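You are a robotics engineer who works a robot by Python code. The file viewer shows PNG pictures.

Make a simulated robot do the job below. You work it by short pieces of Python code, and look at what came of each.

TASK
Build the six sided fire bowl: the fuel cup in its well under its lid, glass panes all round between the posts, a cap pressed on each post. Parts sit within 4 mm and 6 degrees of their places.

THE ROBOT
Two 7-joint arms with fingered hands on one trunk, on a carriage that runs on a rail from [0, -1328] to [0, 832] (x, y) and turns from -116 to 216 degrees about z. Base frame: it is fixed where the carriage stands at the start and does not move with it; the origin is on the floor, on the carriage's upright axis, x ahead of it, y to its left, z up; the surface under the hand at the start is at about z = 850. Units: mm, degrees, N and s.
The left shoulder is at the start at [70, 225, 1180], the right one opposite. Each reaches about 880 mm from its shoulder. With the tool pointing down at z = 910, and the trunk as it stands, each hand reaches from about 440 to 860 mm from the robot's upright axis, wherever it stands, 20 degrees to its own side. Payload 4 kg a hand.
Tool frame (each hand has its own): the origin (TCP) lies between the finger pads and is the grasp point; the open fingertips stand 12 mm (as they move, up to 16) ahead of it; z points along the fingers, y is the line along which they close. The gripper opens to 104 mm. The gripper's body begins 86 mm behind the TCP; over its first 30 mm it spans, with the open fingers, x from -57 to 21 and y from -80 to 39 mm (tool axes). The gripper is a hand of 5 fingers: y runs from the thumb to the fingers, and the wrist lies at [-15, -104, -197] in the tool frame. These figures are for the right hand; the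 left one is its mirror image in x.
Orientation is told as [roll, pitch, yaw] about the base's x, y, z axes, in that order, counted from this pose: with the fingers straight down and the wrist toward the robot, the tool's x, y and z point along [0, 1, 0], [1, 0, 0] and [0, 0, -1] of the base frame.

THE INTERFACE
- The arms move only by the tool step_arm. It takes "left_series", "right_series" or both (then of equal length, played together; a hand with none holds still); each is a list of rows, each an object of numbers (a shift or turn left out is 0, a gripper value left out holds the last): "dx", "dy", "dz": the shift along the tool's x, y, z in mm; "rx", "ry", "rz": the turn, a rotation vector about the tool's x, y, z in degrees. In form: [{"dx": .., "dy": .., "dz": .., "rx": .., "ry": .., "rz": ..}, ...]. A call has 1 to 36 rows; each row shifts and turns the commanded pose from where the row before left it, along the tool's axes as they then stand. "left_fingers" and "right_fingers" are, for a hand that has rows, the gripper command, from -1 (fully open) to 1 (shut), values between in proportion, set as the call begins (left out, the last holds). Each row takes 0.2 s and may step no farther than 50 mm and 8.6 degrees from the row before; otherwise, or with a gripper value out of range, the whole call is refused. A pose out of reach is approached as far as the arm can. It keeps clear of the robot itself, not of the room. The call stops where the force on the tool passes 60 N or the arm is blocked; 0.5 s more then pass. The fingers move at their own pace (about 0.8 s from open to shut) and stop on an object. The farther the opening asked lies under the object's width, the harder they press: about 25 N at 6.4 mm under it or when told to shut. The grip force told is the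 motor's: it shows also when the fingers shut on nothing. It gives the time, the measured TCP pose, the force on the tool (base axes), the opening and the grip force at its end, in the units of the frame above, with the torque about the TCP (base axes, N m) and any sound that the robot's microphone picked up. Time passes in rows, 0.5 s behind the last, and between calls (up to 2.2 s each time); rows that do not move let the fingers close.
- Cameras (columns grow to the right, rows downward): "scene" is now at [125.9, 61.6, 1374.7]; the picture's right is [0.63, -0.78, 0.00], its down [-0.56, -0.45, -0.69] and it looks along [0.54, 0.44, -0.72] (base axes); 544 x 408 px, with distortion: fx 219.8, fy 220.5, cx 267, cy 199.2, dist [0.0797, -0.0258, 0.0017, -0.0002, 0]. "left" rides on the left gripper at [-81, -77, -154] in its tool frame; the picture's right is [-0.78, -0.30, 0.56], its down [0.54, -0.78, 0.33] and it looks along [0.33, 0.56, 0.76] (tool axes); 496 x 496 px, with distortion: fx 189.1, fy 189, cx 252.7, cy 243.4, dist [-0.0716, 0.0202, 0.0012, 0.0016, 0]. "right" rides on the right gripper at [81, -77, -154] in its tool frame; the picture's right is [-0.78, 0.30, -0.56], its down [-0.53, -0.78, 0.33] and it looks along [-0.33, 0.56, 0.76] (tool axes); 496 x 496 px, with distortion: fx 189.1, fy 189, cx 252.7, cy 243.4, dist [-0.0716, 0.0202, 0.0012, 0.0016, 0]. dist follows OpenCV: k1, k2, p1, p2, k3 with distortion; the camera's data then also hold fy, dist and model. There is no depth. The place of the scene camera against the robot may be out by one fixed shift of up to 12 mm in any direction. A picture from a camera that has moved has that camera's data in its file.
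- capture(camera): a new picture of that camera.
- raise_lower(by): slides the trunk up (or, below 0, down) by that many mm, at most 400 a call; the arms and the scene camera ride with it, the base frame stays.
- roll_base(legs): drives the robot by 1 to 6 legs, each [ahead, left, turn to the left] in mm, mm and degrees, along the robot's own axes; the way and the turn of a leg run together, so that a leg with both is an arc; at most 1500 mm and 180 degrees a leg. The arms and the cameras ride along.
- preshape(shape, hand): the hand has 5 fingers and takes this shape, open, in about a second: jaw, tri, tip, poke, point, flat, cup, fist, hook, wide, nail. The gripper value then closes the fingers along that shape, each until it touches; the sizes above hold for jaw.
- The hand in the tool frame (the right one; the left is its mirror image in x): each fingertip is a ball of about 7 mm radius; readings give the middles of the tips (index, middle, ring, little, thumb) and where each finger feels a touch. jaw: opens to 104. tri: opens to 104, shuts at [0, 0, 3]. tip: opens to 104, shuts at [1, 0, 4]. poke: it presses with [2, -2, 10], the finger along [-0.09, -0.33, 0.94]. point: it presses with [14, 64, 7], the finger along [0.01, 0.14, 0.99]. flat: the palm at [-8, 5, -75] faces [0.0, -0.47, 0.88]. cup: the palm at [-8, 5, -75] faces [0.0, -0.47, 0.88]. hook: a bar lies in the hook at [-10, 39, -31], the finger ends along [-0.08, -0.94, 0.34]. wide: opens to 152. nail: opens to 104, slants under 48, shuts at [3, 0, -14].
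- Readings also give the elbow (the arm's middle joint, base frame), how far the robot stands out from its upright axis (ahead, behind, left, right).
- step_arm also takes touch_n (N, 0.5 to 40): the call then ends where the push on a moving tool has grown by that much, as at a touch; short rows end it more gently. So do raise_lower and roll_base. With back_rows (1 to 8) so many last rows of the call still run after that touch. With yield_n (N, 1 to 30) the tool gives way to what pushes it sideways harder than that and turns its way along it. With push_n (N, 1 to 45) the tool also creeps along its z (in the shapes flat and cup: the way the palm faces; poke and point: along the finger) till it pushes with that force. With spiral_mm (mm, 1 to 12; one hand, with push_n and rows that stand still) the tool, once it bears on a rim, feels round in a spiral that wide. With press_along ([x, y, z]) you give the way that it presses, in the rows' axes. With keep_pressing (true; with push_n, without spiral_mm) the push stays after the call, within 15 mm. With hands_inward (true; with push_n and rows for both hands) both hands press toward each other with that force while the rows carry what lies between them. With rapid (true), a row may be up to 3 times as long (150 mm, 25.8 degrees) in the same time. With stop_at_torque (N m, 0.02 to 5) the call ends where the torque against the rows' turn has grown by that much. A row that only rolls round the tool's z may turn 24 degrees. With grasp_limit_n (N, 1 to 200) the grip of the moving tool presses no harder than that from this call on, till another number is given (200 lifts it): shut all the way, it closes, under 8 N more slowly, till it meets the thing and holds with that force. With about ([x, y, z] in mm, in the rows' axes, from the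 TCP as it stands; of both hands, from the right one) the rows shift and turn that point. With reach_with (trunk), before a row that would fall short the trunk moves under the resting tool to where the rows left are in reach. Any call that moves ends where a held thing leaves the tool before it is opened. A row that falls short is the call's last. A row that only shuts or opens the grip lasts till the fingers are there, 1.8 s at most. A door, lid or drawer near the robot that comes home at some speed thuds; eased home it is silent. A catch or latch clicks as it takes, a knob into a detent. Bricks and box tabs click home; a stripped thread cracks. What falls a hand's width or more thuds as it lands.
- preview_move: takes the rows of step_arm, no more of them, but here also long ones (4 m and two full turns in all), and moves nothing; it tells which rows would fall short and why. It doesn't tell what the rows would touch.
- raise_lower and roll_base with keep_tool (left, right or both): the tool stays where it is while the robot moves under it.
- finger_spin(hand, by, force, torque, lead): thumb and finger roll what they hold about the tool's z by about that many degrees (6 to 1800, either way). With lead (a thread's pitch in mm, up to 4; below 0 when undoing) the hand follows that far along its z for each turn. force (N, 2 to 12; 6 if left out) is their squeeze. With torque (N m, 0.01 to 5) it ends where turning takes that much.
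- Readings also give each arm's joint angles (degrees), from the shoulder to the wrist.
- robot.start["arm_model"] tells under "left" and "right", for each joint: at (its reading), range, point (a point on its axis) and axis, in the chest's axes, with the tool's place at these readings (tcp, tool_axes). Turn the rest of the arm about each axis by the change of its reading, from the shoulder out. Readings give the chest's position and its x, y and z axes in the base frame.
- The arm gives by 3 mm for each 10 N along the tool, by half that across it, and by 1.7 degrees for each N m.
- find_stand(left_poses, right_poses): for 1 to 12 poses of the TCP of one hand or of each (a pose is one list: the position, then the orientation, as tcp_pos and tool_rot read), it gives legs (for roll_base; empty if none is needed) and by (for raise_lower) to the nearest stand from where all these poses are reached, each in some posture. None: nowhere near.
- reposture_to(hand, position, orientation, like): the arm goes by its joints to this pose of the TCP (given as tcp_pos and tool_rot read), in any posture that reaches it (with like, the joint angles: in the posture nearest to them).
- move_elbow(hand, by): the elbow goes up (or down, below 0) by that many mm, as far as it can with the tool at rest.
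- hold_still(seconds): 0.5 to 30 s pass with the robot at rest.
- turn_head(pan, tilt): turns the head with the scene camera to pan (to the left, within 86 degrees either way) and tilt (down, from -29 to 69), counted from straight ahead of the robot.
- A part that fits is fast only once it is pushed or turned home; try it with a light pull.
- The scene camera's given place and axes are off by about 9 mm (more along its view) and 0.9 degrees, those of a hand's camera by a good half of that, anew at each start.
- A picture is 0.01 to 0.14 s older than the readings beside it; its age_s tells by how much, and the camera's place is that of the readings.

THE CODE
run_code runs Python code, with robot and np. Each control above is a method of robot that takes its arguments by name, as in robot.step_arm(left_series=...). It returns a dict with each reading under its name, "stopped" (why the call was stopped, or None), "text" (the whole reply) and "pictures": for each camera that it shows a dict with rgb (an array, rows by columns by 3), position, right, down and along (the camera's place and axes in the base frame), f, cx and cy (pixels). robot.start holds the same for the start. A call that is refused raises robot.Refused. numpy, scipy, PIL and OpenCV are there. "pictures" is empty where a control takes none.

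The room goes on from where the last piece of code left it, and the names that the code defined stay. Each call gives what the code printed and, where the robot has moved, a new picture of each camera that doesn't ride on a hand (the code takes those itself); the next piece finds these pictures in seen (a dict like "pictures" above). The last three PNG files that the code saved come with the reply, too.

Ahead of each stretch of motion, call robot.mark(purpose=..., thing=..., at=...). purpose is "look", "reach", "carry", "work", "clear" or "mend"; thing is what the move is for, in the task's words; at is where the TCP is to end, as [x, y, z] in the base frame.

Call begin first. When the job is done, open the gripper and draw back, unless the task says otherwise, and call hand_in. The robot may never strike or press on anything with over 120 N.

Request:
begin()

```text
The code runs in /workdir/runs/start0.
t: 0.0
left_tcp_pos: [317.7, 424.3, 1118.5]
left_tool_rot: [0.0, 0.0, 0.0]
left_force: [0.2, -0.1, 0.0]
left_ft_torque: [0.02, -0.01, 0.03]
left_width: 103.8
left_grasp_force: 0.1
left_shape: jaw
left_fingertips: [[-6.4, 58.8, 2.4], [10.8, 59.4, 3.8], [28.4, 60.4, 1.0], [42.7, 57.1, -18.6], [0.3, -59.3, 1.0]]
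left_joint angles: [-37.4, 68.8, 82.9, 134.8, 91.3, -99.2, 23.9]
left_elbow: [6.9, 551.6, 1093.6]
right_tcp_pos: [449.9, 43.7, 1183.1]
right_tool_rot: [-0.1, 0.1, 0.0]
right_force: [-0.1, -0.4, 0.0]
right_ft_torque: [-0.02, 0.02, 0.01]
right_width: 103.7
right_grasp_force: 0.0
right_shape: jaw
right_fingertips: [[6.1, 58.1, 2.9], [-10.2, 59.2, 3.9], [-28.2, 58.1, -0.6], [-43.1, 56.8, -19.5], [-0.2, -58.7, 2.4]]
right_joint angles: [115.1, 13.5, -78.7, 107.1, -98.7, 101.4, -88.5]
right_elbow: [372.2, -283.2, 1326.7]
trunk travel left (down, up): [-675.0, 265.0]
robot x, y, heading: [-1.3, -0.7, -0.0]
stands out: [525.0, 228.0, 1052.0, 1548.0]
chest position: [-0.5, -0.9, 1179.6]
chest axes: [[1.0, 0.0, 0.0], [0.0, 1.0, 0.0], [0.0, 0.0, 1.0]]
head pan, tilt: [39.1, 46.0]
at 0 s; pictures: scene
```

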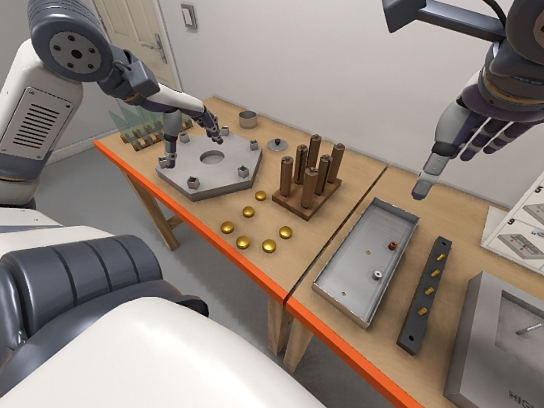

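```python
from PIL import Image
import cv2, json
print(robot.start.keys())
print(robot.start['arm_model'])
def save(p,name,scale=2,crop=None):
    im=Image.fromarray(np.asarray(p['rgb']).astype(np.uint8))
    if crop: im=im.crop(crop)
    im=im.resize((int(im.width*scale),int(im.height*scale)),Image.LANCZOS)
    im.save(name)
r=robot.capture(camera='scene')
print(r.keys()); print(r['text'])
P0=r['pictures']['scene']
print({k:v for k,v in P0.items() if k!='rgb'})
save(P0,'s.png',5,(90,70,370,270))
L0=robot.capture(camera='left')['pictures']['left']
R0=robot.capture(camera='right')['pictures']['right']
save(L0,'l.png',2.5);save(R0,'r.png',2.5)
```

```text
dict_keys(['stopped', 'text', 't', 'left_tcp_pos', 'left_tool_rot', 'left_force', 'left_ft_torque', 'left_width', 'left_grasp_force', 'left_shape', 'left_fingertips', 'left_joint angles', 'left_elbow', 'right_tcp_pos', 'right_tool_rot', 'right_force', 'right_ft_torque', 'right_width', 'right_grasp_force', 'right_shape', 'right_fingertips', 'right_joint angles', 'right_elbow', 'trunk travel left (down, up)', 'robot x, y, heading', 'stands out', 'chest position', 'chest axes', 'head pan, tilt', 'pictures', 'arm_model'])
{'left': {'at': [-37.45, 68.76, 82.92, 134.78, 91.29, -99.21, 23.94], 'range': [[-66.0, 170.0], [-23.0, 147.0], [-147.0, 147.0], [2.0, 144.0], [-164.0, 164.0], [-115.0, 115.0], [-172.0, 172.0]], 'point': [[70.0, 155.0, 0.0], [70.0, 225.0, 0.0], [47.5, 320.1, -29.3], [8.3, 549.1, -84.6], [78.3, 526.3, -10.7], [214.1, 438.9, 135.2], [247.2, 438.9, 91.3]], 'axis': [[0.0, -1.0, 0.0], [0.7939, 0.0, -0.608], [0.2202, -0.9321, 0.2875], [0.718, -0.0446, -0.6946], [-0.6238, 0.4014, -0.6706], [-0.3248, -0.9136, -0.2448], [-0.6019, 0.0, 0.7986]], 'slides': [False, False, False, False, False, False, False], 'tcp': [318.5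, 424.0, -62.0], 'tool_axes': [[0.0008, 1.0, 0.0005], [1.0, -0.0008, 0.0001], [0.0001, 0.0005, -1.0]]}, 'right': {'at': [115.11, 13.51, -78.67, 107.05, -98.74, 101.39, -88.49], 'range': [[-66.0, 170.0], [-23.0, 147.0], [-147.0, 147.0], [2.0, 144.0], [-164.0, 164.0], [-115.0, 115.0], [-172.0, 172.0]], 'point': [[70.0, -155.0, 0.0], [70.0, -225.0, 0.0], [159.8, -248.8, 42.1], [371.8, -285.4, 145.8], [375.1, -183.9, 169.9], [344.7, 29.3, 200.8], [377.8, 29.3, 156.8]], 'axis': [[0.0, -1.0, 0.0], [0.4244, 0.0, -0.9055], [0.8804, -0.2337, 0.4127], [-0.4577, -0.191, 0.8683], [-0.1396, 0.98, 0.142], [-0.7983, -0.0265, -0.6016], [0.6019, 0.0, -0.7986]], 'slides': [False, False, False, False, False, False, False], 'tcp': [449.1, 44.3, 3.5], 'tool_axes': [[-0.0001, 1.0, -0.0001], [1.0, 0.0001, 0.0001], [0.0001, -0.0001, -1.0]]}}
dict_keys(['stopped', 'text', 'taken', 'pictures'])
taken
{'position': array([ 125.9,   61.6, 1374.7]), 'right': array([ 0.6301, -0.7765,  0.    ]), 'down': array([-0.5588, -0.4534, -0.6943]), 'along': array([ 0.5391,  0.4375, -0.7197]), 'f': 219.8, 'cx': 267.0, 'cy': 199.2, 'fy': 220.5, 'dist': array([ 0.0797, -0.0258,  0.0017, -0.0002,  0.    ]), 'model': 'radial', 'age_s': 0.027}
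at 0 s; pictures: s.png, l.png, r.png
```

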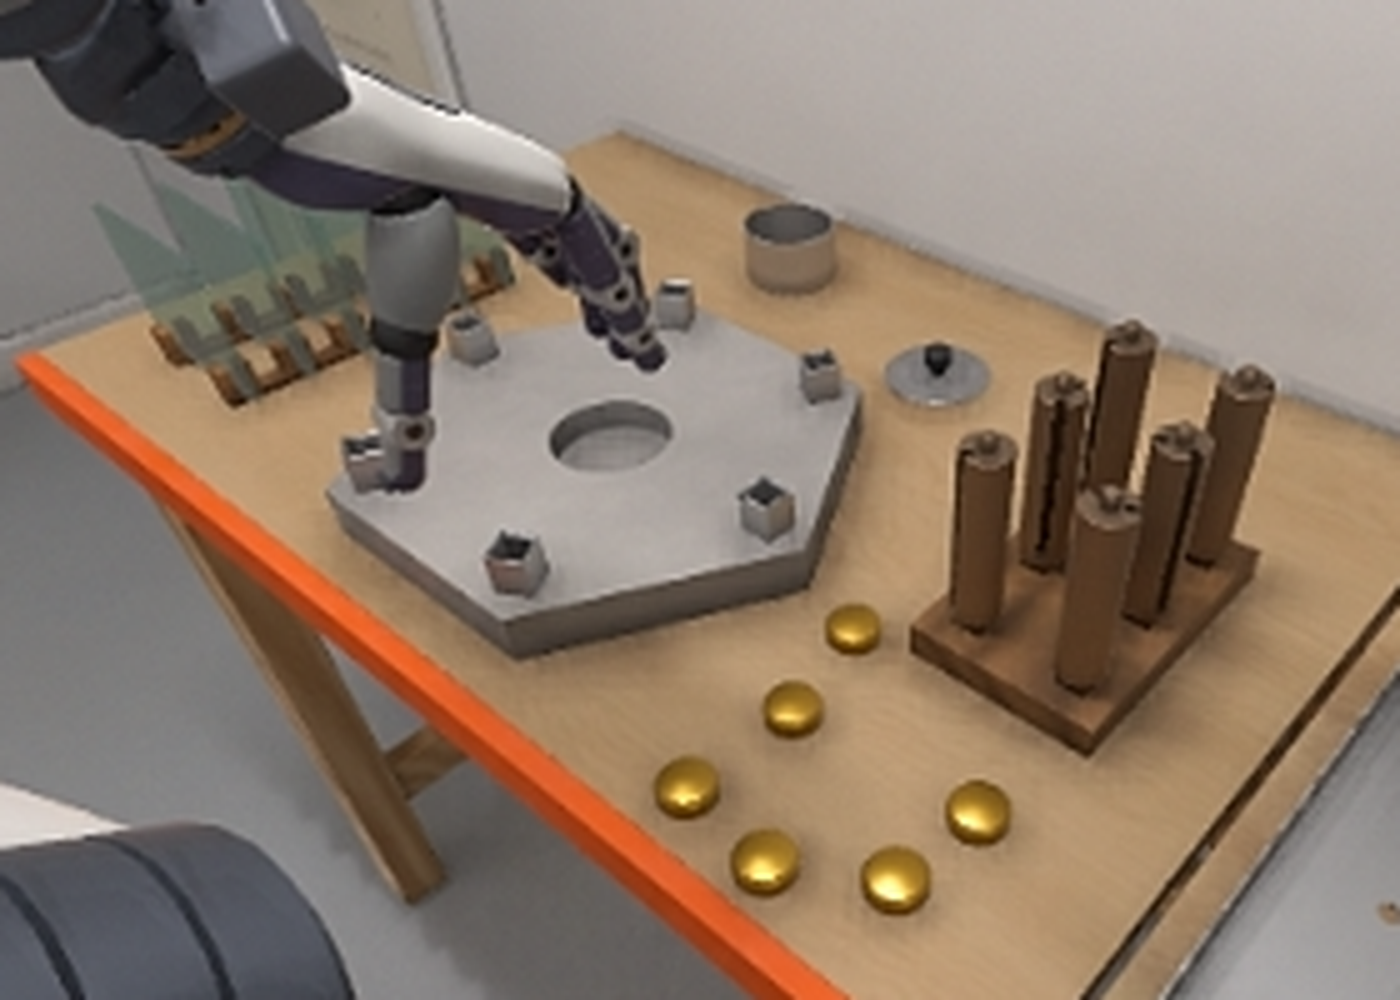

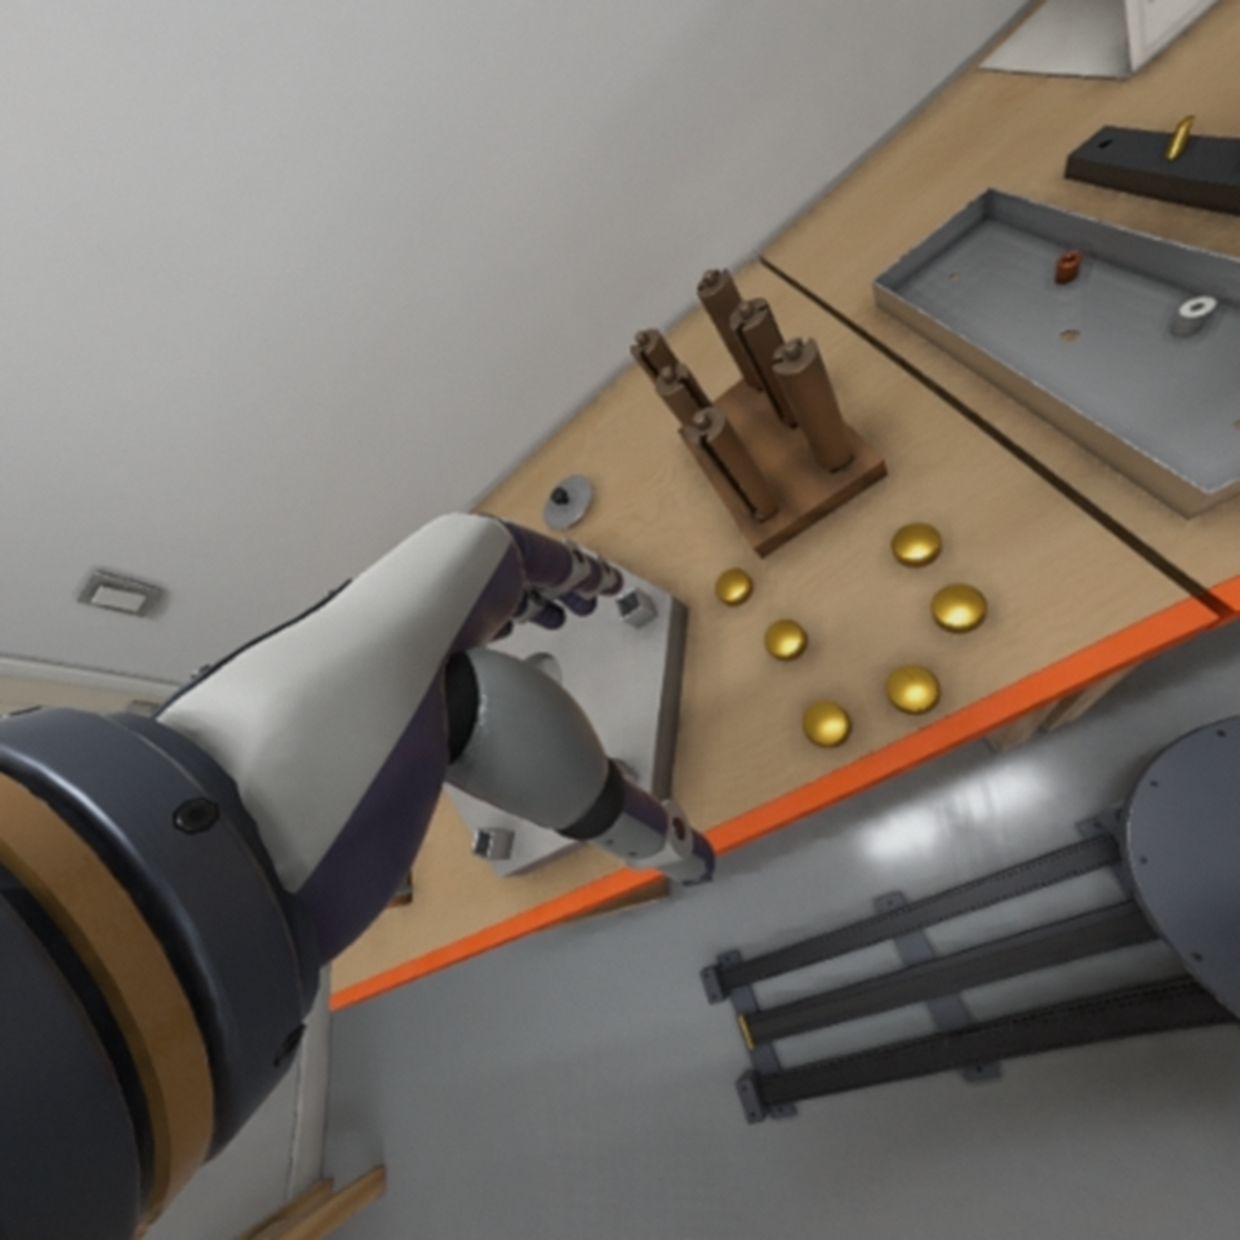

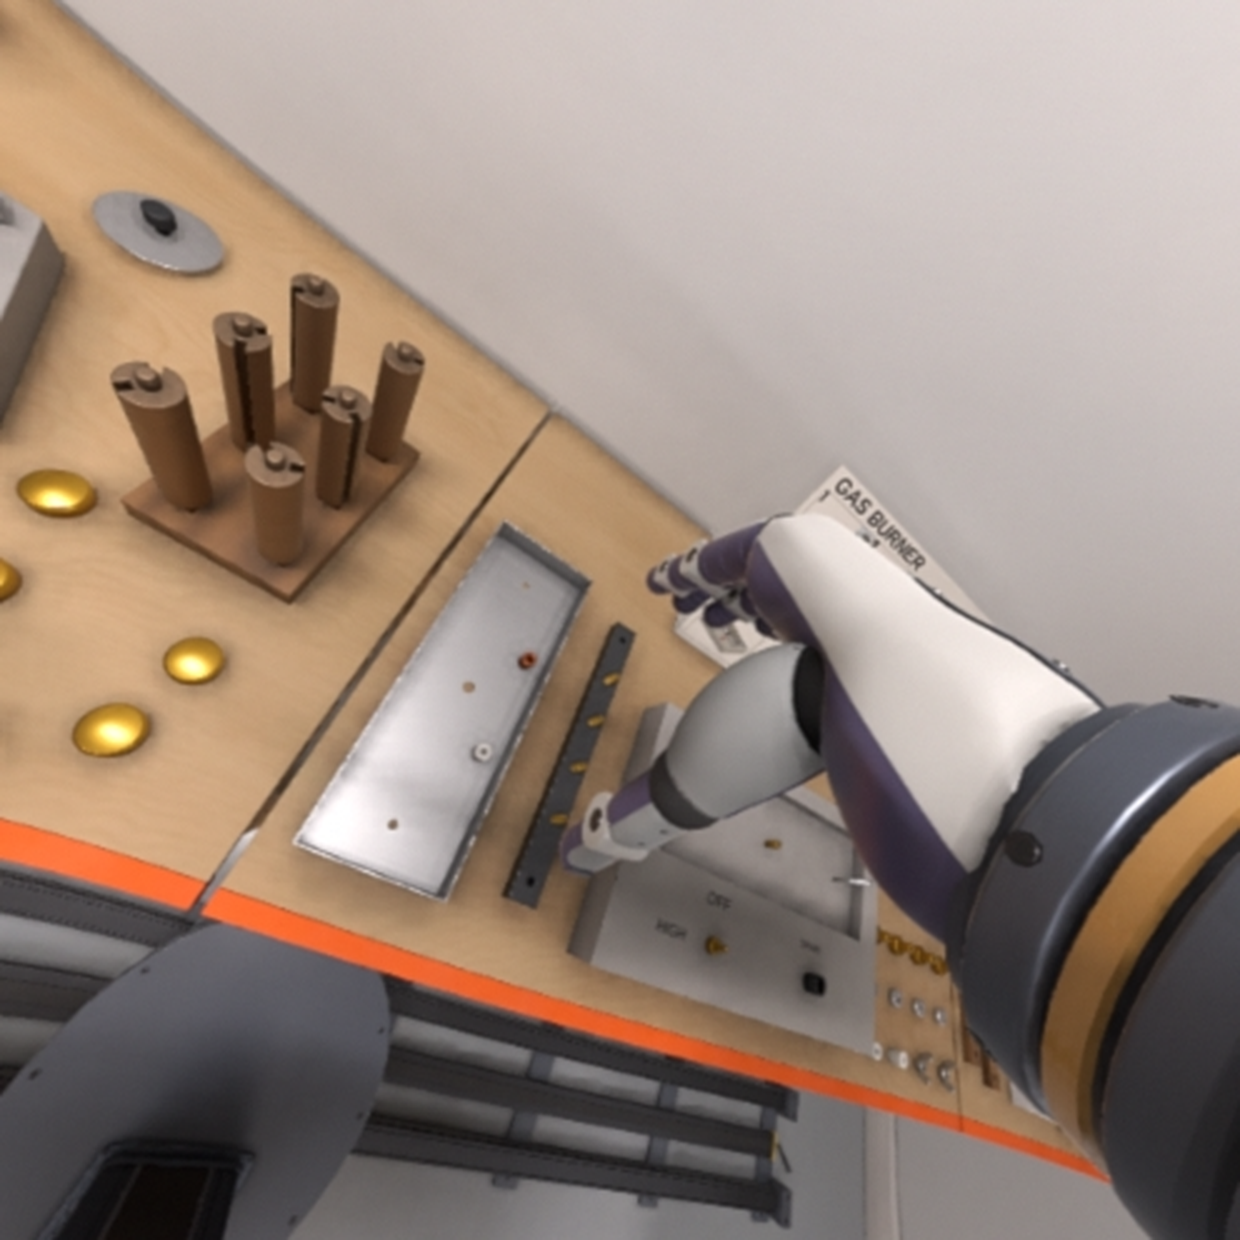

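```python
from scipy.spatial.transform import Rotation as Rot
from scipy.optimize import least_squares
np.set_printoptions(precision=2,suppress=True,linewidth=160)
def Kd(p): return np.array([[p['f'],0,p['cx']],[0,p.get('fy',p['f']),p['cy']],[0,0,1.]]),np.array(p['dist'],float)
def Rc(p):
    M=np.array([p['right'],p['down'],p['along']],float).T
    u,s,vt=np.linalg.svd(M); return u@vt
def proj(p,X):
    X=np.asarray(X,float); sh=X.shape[:-1]; X=X.reshape(-1,3)
    c=(X-np.asarray(p['position']))@Rc(p)
    K,d=Kd(p)
    z=np.where(c[:,2]>1e-3,c[:,2],1e-3)
    x=c[:,0]/z;y=c[:,1]/z;r2=x*x+y*y
    rad=1+d[0]*r2+d[1]*r2**2+d[4]*r2**3
    xd=x*rad+2*d[2]*x*y+d[3]*(r2+2*x*x); yd=y*rad+d[2]*(r2+2*y*y)+2*d[3]*x*y
    uv=np.stack([K[0,0]*xd+K[0,2],K[1,1]*yd+K[1,2]],-1)
    uv[(r2>4.5)|(c[:,2]<1e-3)]=-1e4
    return uv.reshape(sh+(2,))
def ray(p,uv):
    K,d=Kd(p)
    n=cv2.undistortPointsIter(np.array([[uv]],float),K,d,None,None,(cv2.TERM_CRITERIA_COUNT|cv2.TERM_CRITERIA_EPS,100,1e-9))[0,0]
    v=Rc(p)@np.array([n[0],n[1],1]); return v/np.linalg.norm(v)
def onz(p,uv,z):
    v=ray(p,uv);o=np.asarray(p['position']);return o+v*(z-o[2])/v[2]
def tri(obs):
    A=np.zeros((3,3));b=np.zeros(3)
    for p,uv in obs:
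        v=ray(p,uv);M=np.eye(3)-np.outer(v,v);A+=M;b+=M@np.asarray(p['position'])
    X=np.linalg.solve(A,b)
    return X,[float(np.round(np.linalg.norm(proj(p,X)-uv),2)) for p,uv in obs]
def ortho(p,z,xr,yr,s=2,grid=50,name=None):
    # picture up = +x, left = +y
    xs=np.arange(xr[1],xr[0],-1/s);ys=np.arange(yr[1],yr[0],-1/s)
    X,Y=np.meshgrid(xs,ys,indexing='ij')
    uv=proj(p,np.stack([X,Y,np.full_like(X,z)],-1)).astype(np.float32)
    im=cv2.remap(np.asarray(p['rgb']).astype(np.uint8),uv[...,0],uv[...,1],cv2.INTER_CUBIC)
    if grid:
        ov=im.copy()
        for x in range(int(np.ceil(xr[0]/grid)*grid),int(xr[1]),grid):
            r_=int(round((xr[1]-x)*s));cv2.line(ov,(0,r_),(im.shape[1],r_),(0,255,255),1);cv2.putText(im,str(x),(2,r_-2),0,0.45,(0,0,255),1);cv2.putText(ov,str(x),(2,r_-2),0,0.45,(0,0,255),1)
        for y in range(int(np.ceil(yr[0]/grid)*grid),int(yr[1]),grid):
            c=int(round((yr[1]-y)*s));cv2.line(ov,(c,0),(c,im.shape[0]),(0,255,255),1);cv2.putText(im,str(y),(c+2,12),0,0.45,(0,0,255),1);cv2.putText(ov,str(y),(c+2,12),0,0.45,(0,0,255),1)
        im=cv2.addWeighted(im,0.7,ov,0.3,0)
    if name: Image.fromarray(im).save(name)
    return im
def zoom(p,c,half,scale,name=None,pts=None,step=10,lines=None,gain=1.0):
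    hx,hy=(half,half) if np.isscalar(half) else half
    x0=int(round(c[0]-hx));y0=int(round(c[1]-hy))
    M=np.array([[scale,0,-(x0)*scale],[0,scale,-(y0)*scale]],float)
    im=cv2.warpAffine(np.asarray(p['rgb']).astype(np.uint8),M,(int(2*hx*scale),int(2*hy*scale)),flags=cv2.INTER_LANCZOS4)
    if gain!=1: im=np.clip(im.astype(float)*gain,0,255).astype(np.uint8)
    if step:
        for u in range((x0//step+1)*step,int(x0+2*hx),step):
            cv2.line(im,(int((u-x0)*scale),0),(int((u-x0)*scale),8),(0,0,255),1);cv2.putText(im,str(u),(int((u-x0)*scale)-12,20),0,0.4,(0,0,255),1)
        for v in range((y0//step+1)*step,int(y0+2*hy),step):
            cv2.line(im,(0,int((v-y0)*scale)),(8,int((v-y0)*scale)),(0,0,255),1);cv2.putText(im,str(v),(10,int((v-y0)*scale)+4),0,0.4,(0,0,255),1)
    if pts is not None:
        for q in np.asarray(pts).reshape(-1,2):
            cv2.circle(im,(int(round((q[0]-x0)*scale)),int(round((q[1]-y0)*scale))),2,(255,0,0),-1)
    if lines is not None:
        for ln in lines:
            q=np.round((np.asarray(ln)-[x0,y0])*scale).astype(np.int32)
            cv2.polylines(im,[q],False,(0,255,0),1,cv2.LINE_AA)
    if name: Image.fromarray(im).save(name)
    return im
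def gold(p):
    hsv=cv2.cvtColor(np.asarray(p['rgb']).astype(np.uint8),cv2.COLOR_RGB2HSV)
    m=((hsv[...,1]>150)&(hsv[...,0]>17)&(hsv[...,0]<32)).astype(np.uint8)
    m=cv2.morphologyEx(m,cv2.MORPH_CLOSE,np.ones((3,3)))
    cs,_=cv2.findContours(m,cv2.RETR_EXTERNAL,cv2.CHAIN_APPROX_NONE)
    out=[]
    for c in cs:
        h=cv2.convexHull(c);M=cv2.moments(h)
        if M['m00']>30: out.append((M['m10']/M['m00'],M['m01']/M['m00'],M['m00']))
    return np.array(out)
for p in (P0,L0,R0):
    g=gold(p);print(g);print([onz(p,q[:2],856) for q in g])
ortho(P0,850,(250,900),(50,1150),1.3,50,'a.png')
zoom(R0,(105,175),75,9,'b.png')
zoom(P0,(160,135),(70,50),10,'c.png');
```

```text
[[268.7  245.14 121.5 ]
 [242.66 241.56 116.  ]
 [285.2  231.88 110.  ]
 [227.04 226.84 101.  ]
 [247.95 211.05  73.  ]
 [260.24 195.    66.  ]]
[array([382.98, 264.25, 856.  ]), array([346.71, 327.18, 856.  ]), array([446.73, 254.85, 856.  ]), array([354.51, 397.09, 856.  ]), array([437.42, 390.82, 856.  ]), array([515.33, 406.72, 856.  ])]
[[ 29.81 374.12  36.  ]
 [330.16 289.35 256.5 ]
 [364.68 275.33 308.5 ]
 [313.96 255.7  193.  ]
 [383.18 242.99 308.  ]
 [293.02 234.49 142.5 ]
 [366.11 217.49 233.  ]
 [471.64  54.44  72.5 ]]
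[array([ 737.27, 2701.7 ,  856.  ]), array([335.98, 398.25, 856.  ]), array([329.69, 326.79, 856.  ]), array([418.69, 392.65, 856.  ]), array([367.64, 263.87, 856.  ]), array([497.26, 411.33, 856.  ]), array([432.91, 256.73, 856.  ]), array([ 631.16, -106.02,  856.  ])]
[[ 44.01 291.46 434.5 ]
 [ 77.04 263.78 306.  ]
 [  1.7  230.36  35.  ]
 [ 21.74 196.09 363.  ]]
[array([370.08, 263.81, 856.  ]), array([434.71, 255.58, 856.  ]), array([432.05, 379.58, 856.  ]), array([500.67, 408.59, 856.  ])]
at 0 s; pictures: a.png, b.png, c.png
```

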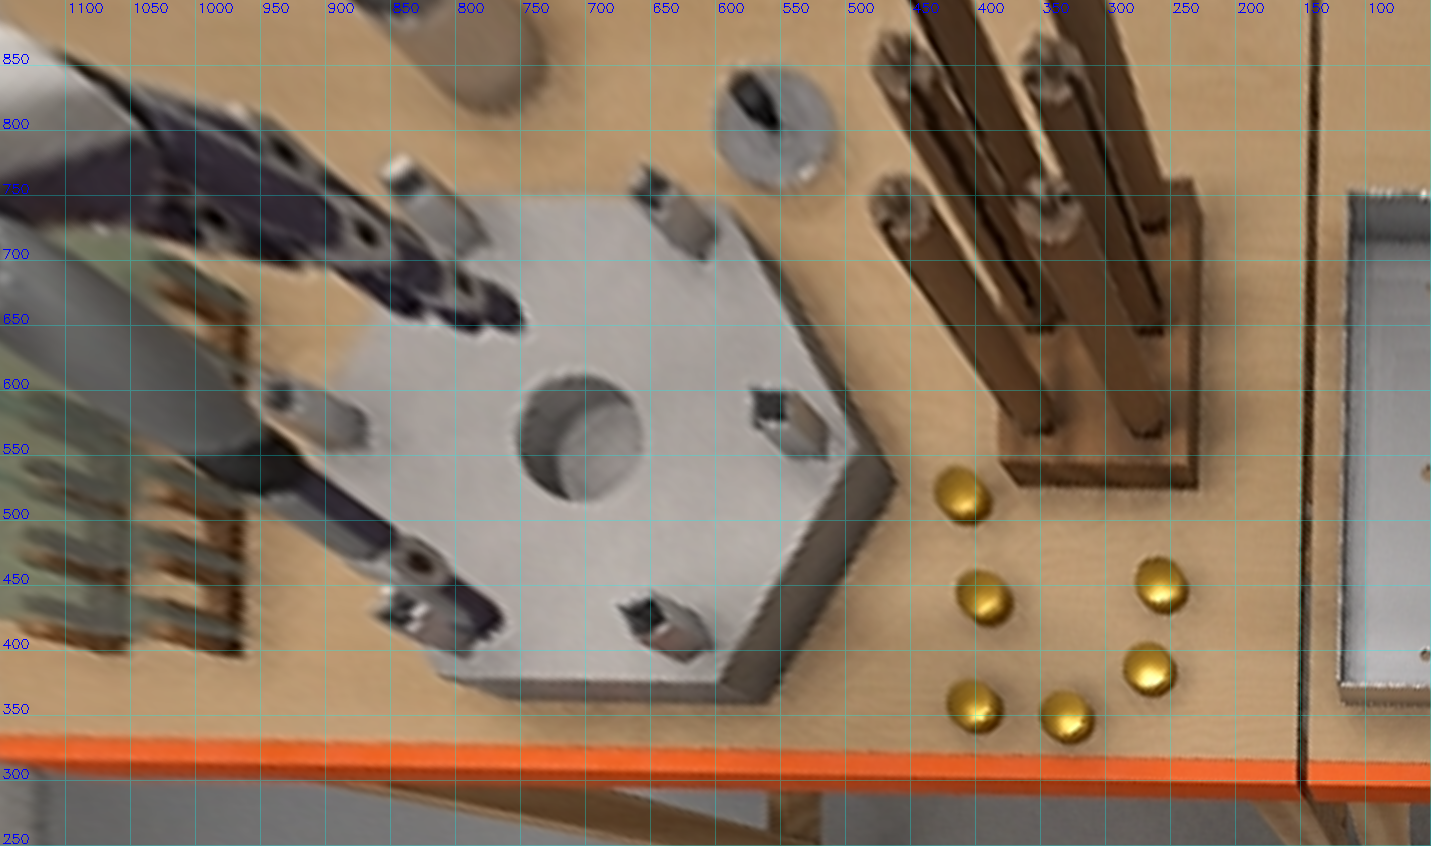

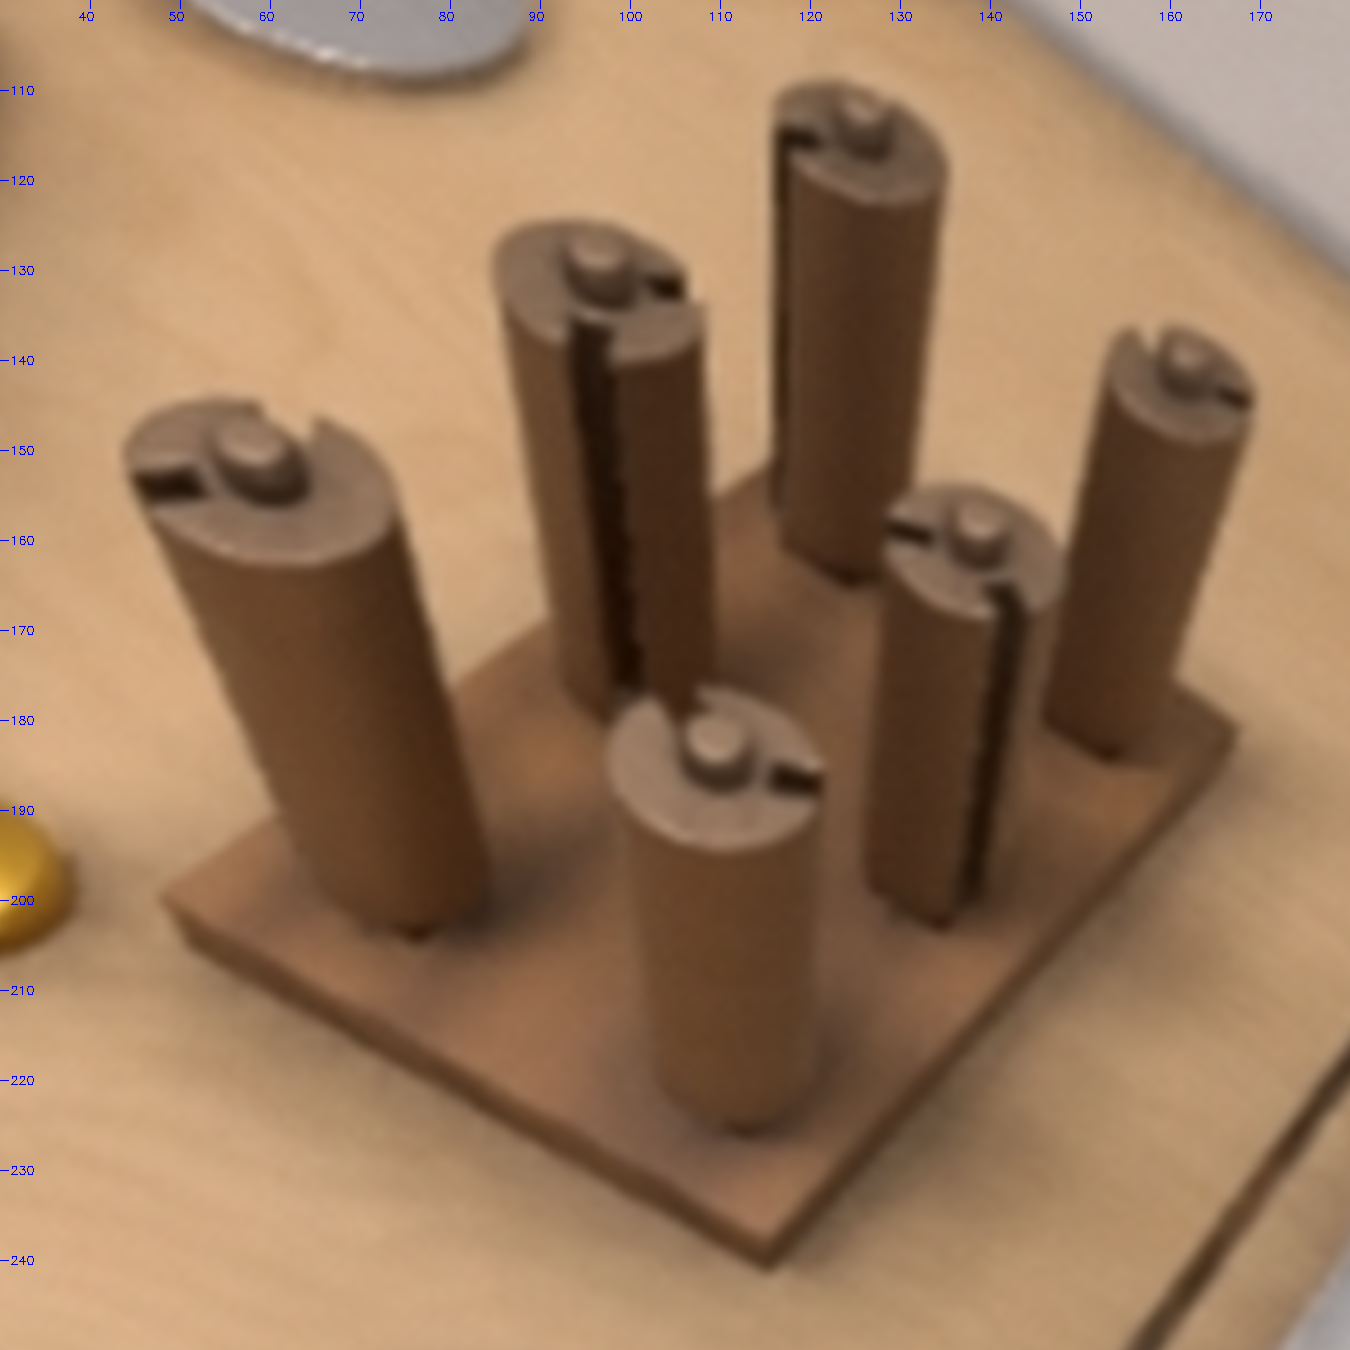

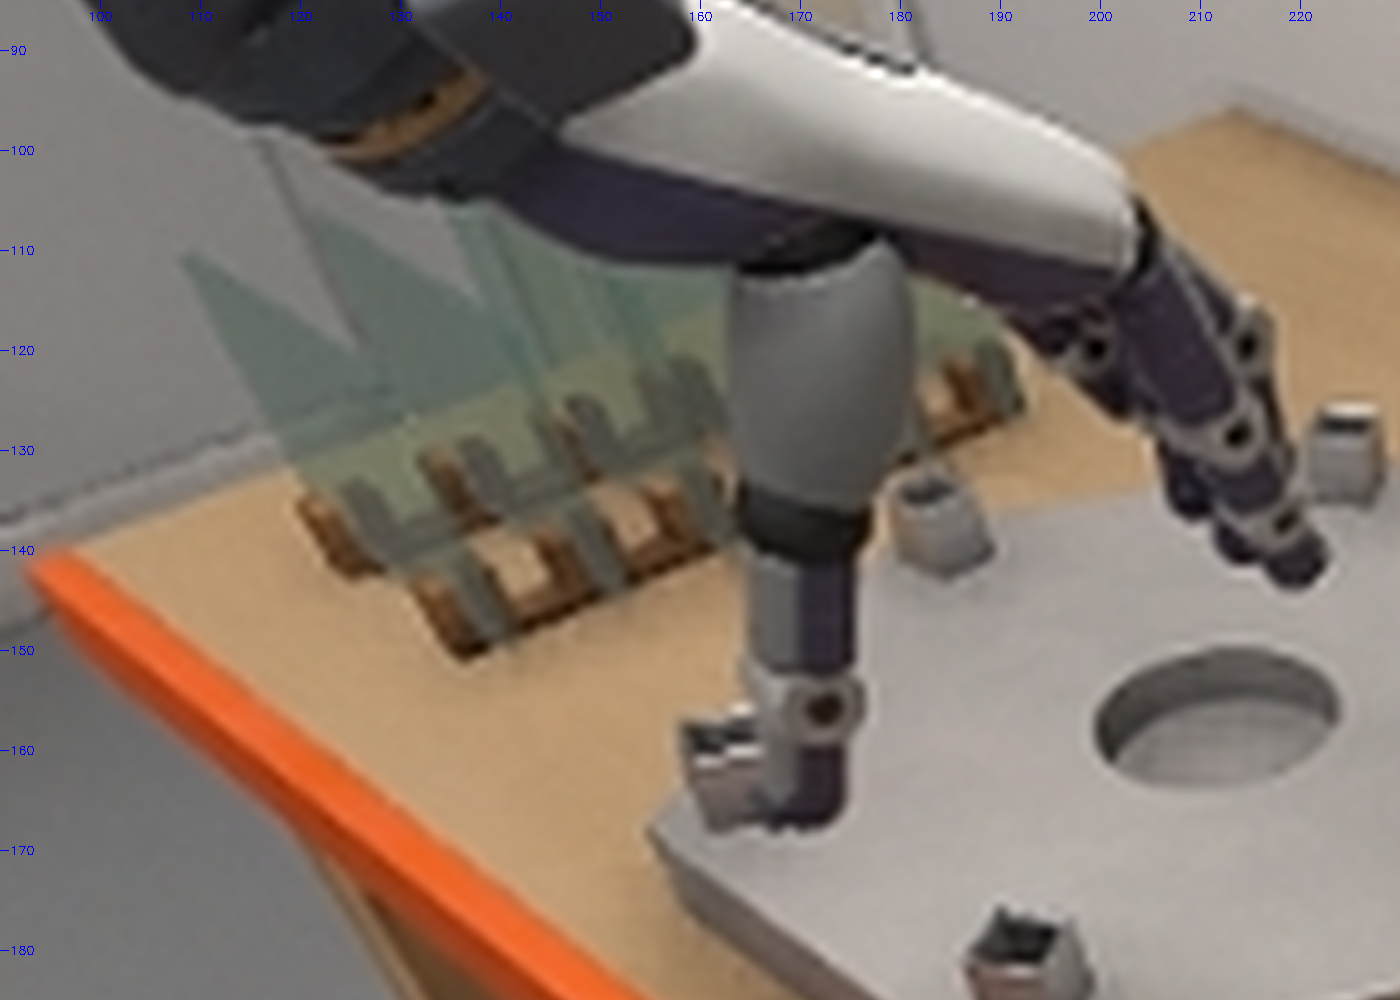

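```python
zoom(L0,(305,165),62,10,'a.png')
zoom(P0,(308,175),52,12,'b.png')
zoom(P0,(222,152),(72,55),10,'c.png');
```

```text
at 0 s; pictures: a.png, b.png, c.png
```

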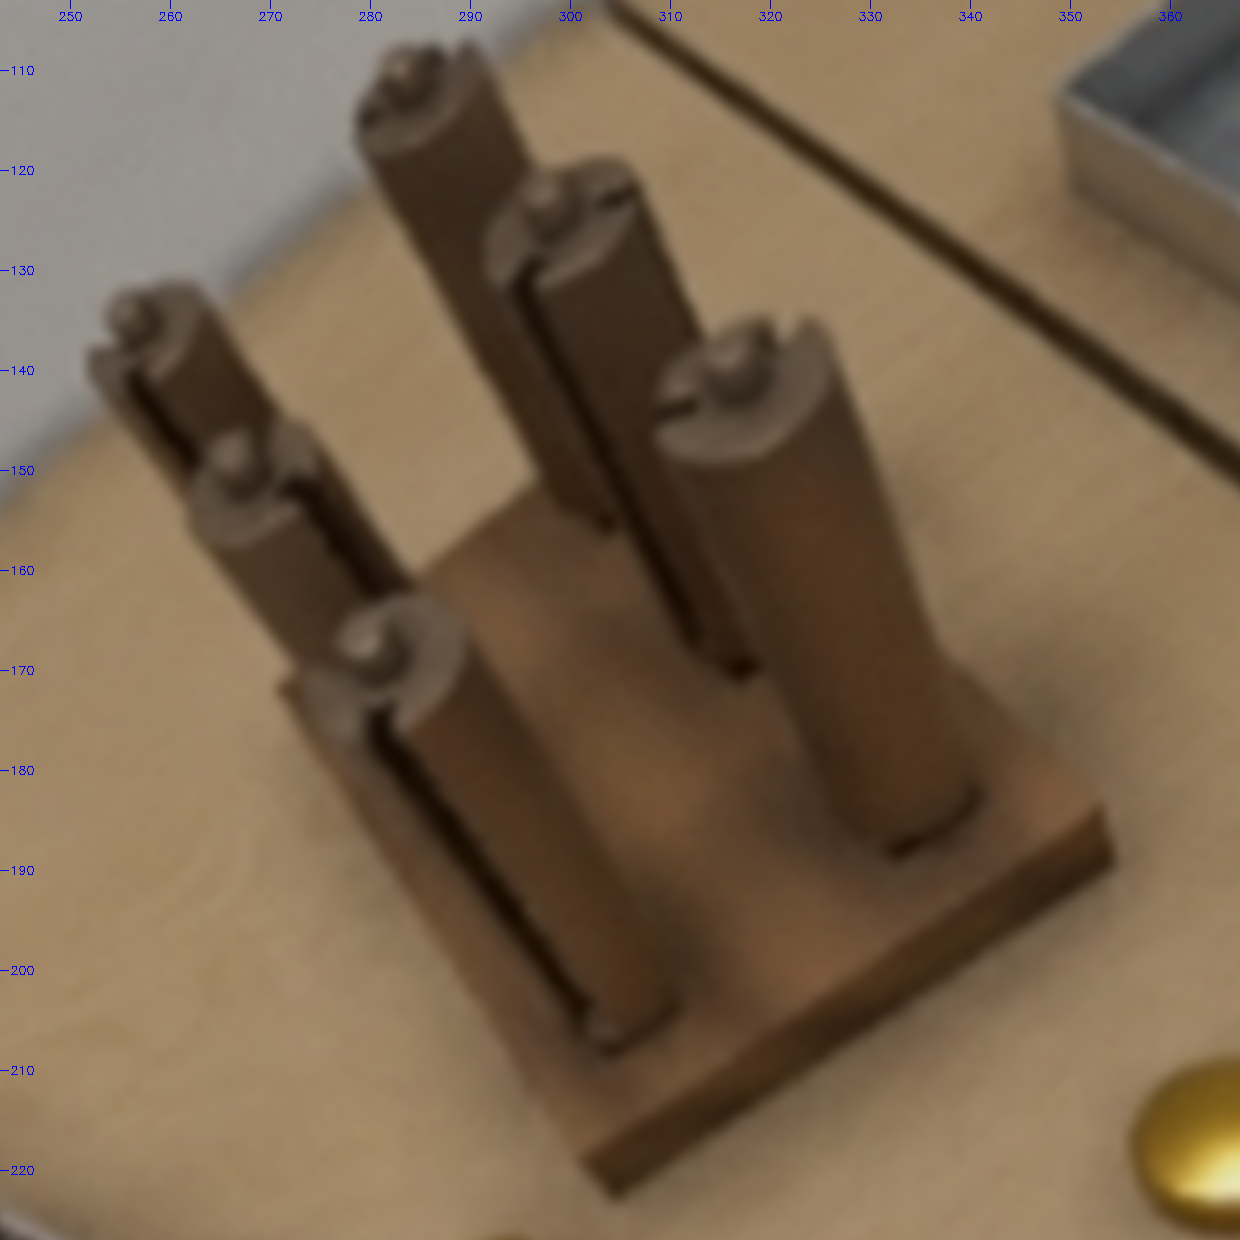

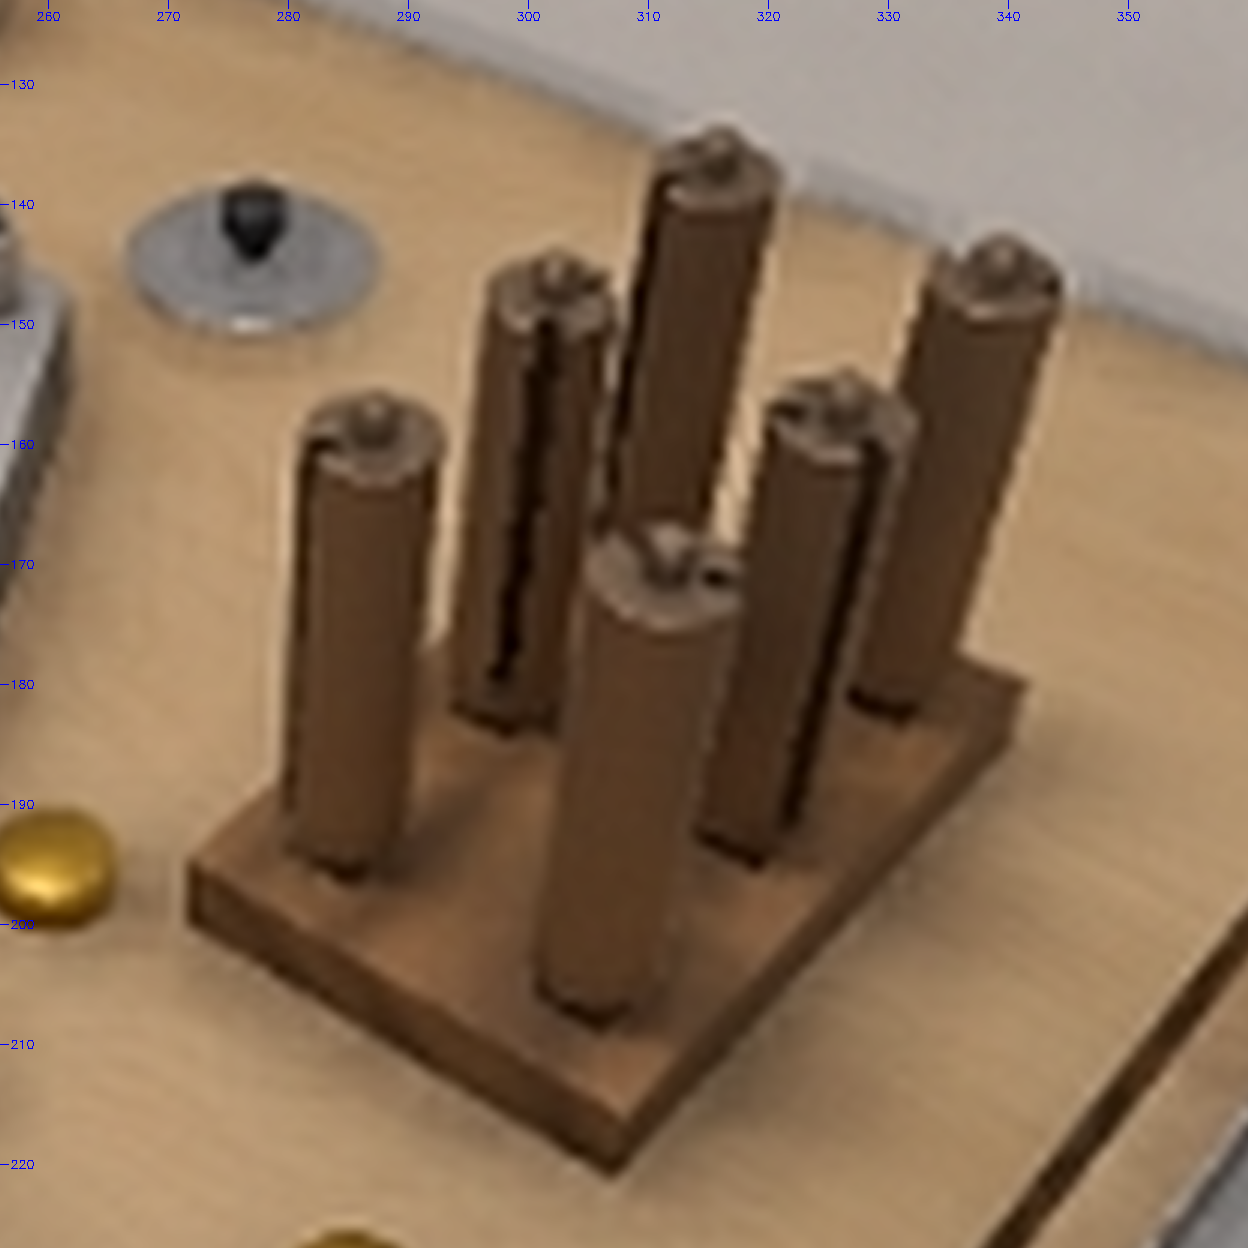

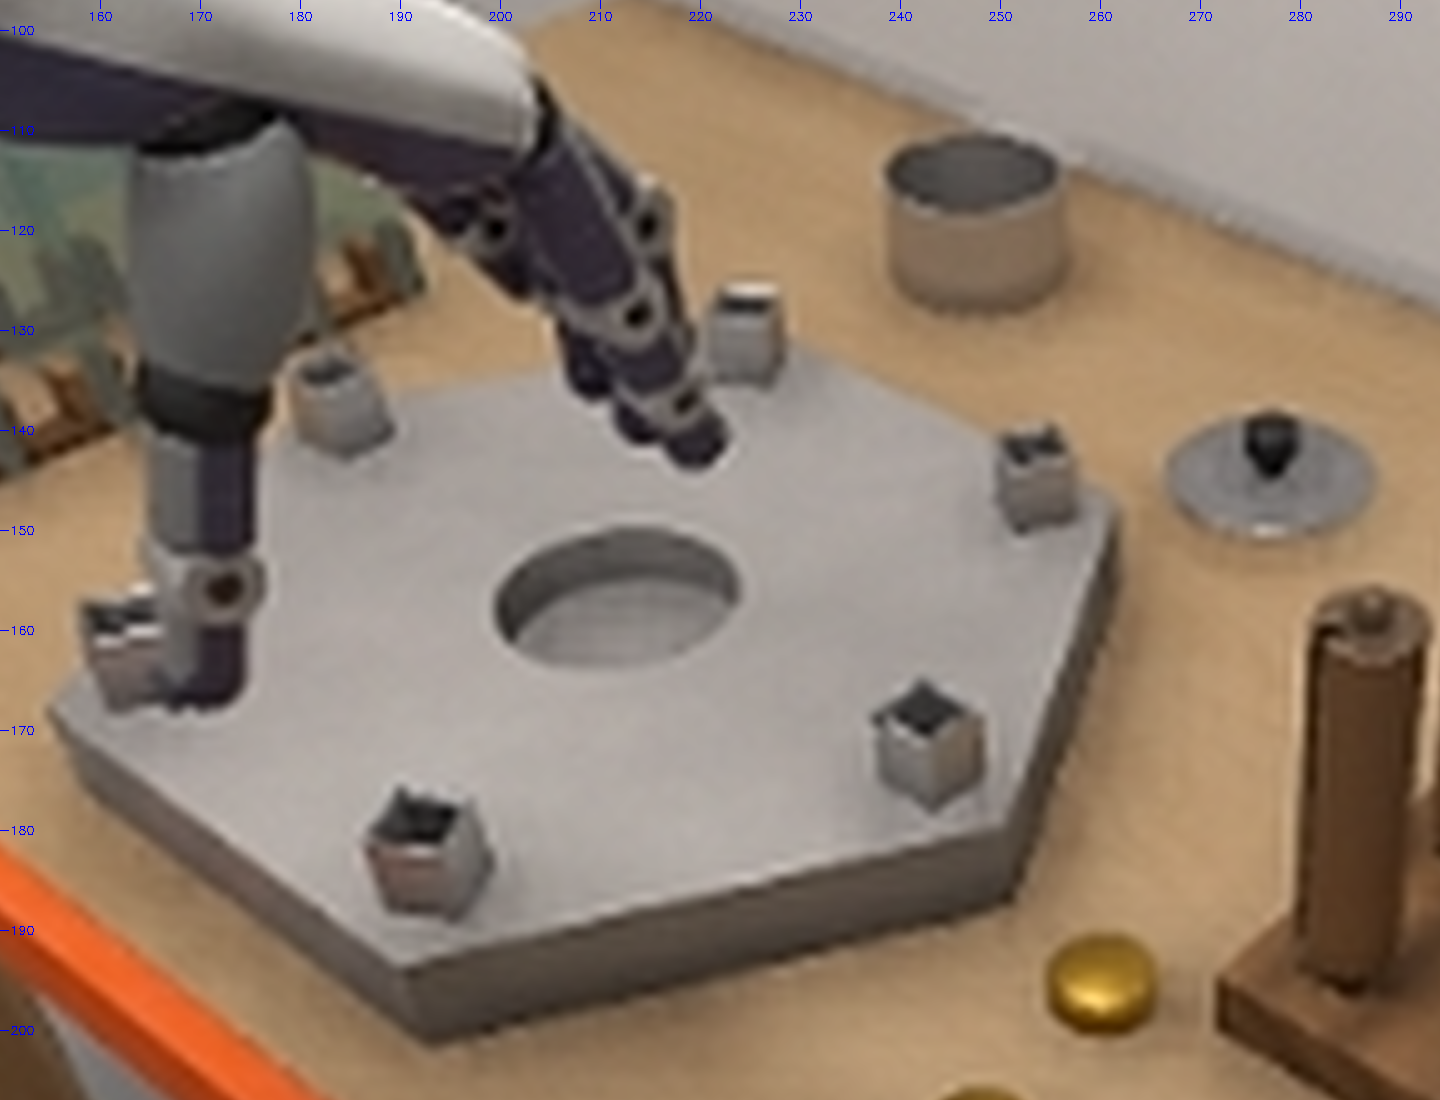

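```python
pinR=dict(A=(57.8,148.9),B=(96.2,128.3),C=(126.1,112.6),D=(109.7,182.0),E=(139.1,157.4),F=(162,139.1))
pinL=dict(A=(279.5,167.3),B=(266.5,148.3),C=(255.5,133.5),D=(315.5,138.2),E=(297.3,122.2),F=(283,109.7))
pinS=dict(A=(287.2,156.8),B=(302.3,145.1),C=(316,134.5),D=(311.7,167.8),E=(326.4,155.1),F=(339.5,143.8))
for k in 'ABCDEF':
    print(k,tri([(R0,pinR[k]),(L0,pinL[k])]),tri([(R0,pinR[k]),(L0,pinL[k]),(P0,pinS[k])]))
for a,b in [((44.01,291.46),(383.18,242.99)),((77.04,263.78),(366.11,217.49)),((21.74,196.09),(293.02,234.49))]:
    print(tri([(R0,a),(L0,b)]))
print('rack',tri([(R0,(115.3,237.5)),(L0,(353,183.5))]),tri([(R0,(48,199.8)),(L0,(301,219))]),tri([(R0,(115.3,241)),(L0,(354.5,189))]))
for uv in [(190,194),(250.5,179),(261.5,148),(155,168)]:
    print([onz(P0,uv,z) for z in (880,)])
for uv in [(193,201.7),(251.3,187)]:
    print(onz(P0,uv,850))
ortho(R0,985,(500,780),(200,400),4,20,'a.png');
```

```text
A (array([ 545.97,  343.64, 1013.98]), [0.42, 0.29]) (array([ 548.4 ,  341.09, 1015.79]), [2.96, 2.04, 2.63])
B (array([ 621.04,  342.63, 1014.66]), [0.75, 0.52]) (array([ 624.04,  340.49, 1015.58]), [2.56, 1.52, 2.39])
C (array([ 698.6 ,  342.9 , 1013.43]), [1.29, 0.9]) (array([ 702.63,  340.97, 1013.8 ]), [2.6, 1.33, 2.39])
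D (array([ 545.31,  261.84, 1015.46]), [0.56, 0.48]) (array([ 546.67,  260.24, 1017.98]), [1.98, 1.85, 2.25])
E (array([ 622.82,  262.34, 1014.1 ]), [0.38, 0.32]) (array([ 625.27,  260.67, 1014.9 ]), [1.84, 1.26, 2.05])
F (array([ 698.7 ,  262.59, 1013.16]), [0.53, 0.44]) (array([ 703.06,  260.67, 1012.58]), [2.02, 0.98, 2.15])
(array([369.23, 263.91, 853.63]), [0.57, 0.58])
(array([434.8 , 256.24, 852.67]), [0.2, 0.2])
(array([502.45, 412.88, 848.16]), [0.21, 0.15])
rack (array([514.84, 231.97, 869.47]), [0.25, 0.25]) (array([516.  , 373.05, 865.8 ]), [0.29, 0.23]) (array([514.52, 232.08, 847.24]), [0.19, 0.19])
[array([360.57, 566.42, 880.  ])]
[array([535.35, 466.7 , 880.  ])]
[array([703.66, 558.85, 880.  ])]
[array([365.72, 767.39, 880.  ])]
[358.67 560.55 850.  ]
[530.29 460.57 850.  ]
at 0 s; pictures: a.png
```

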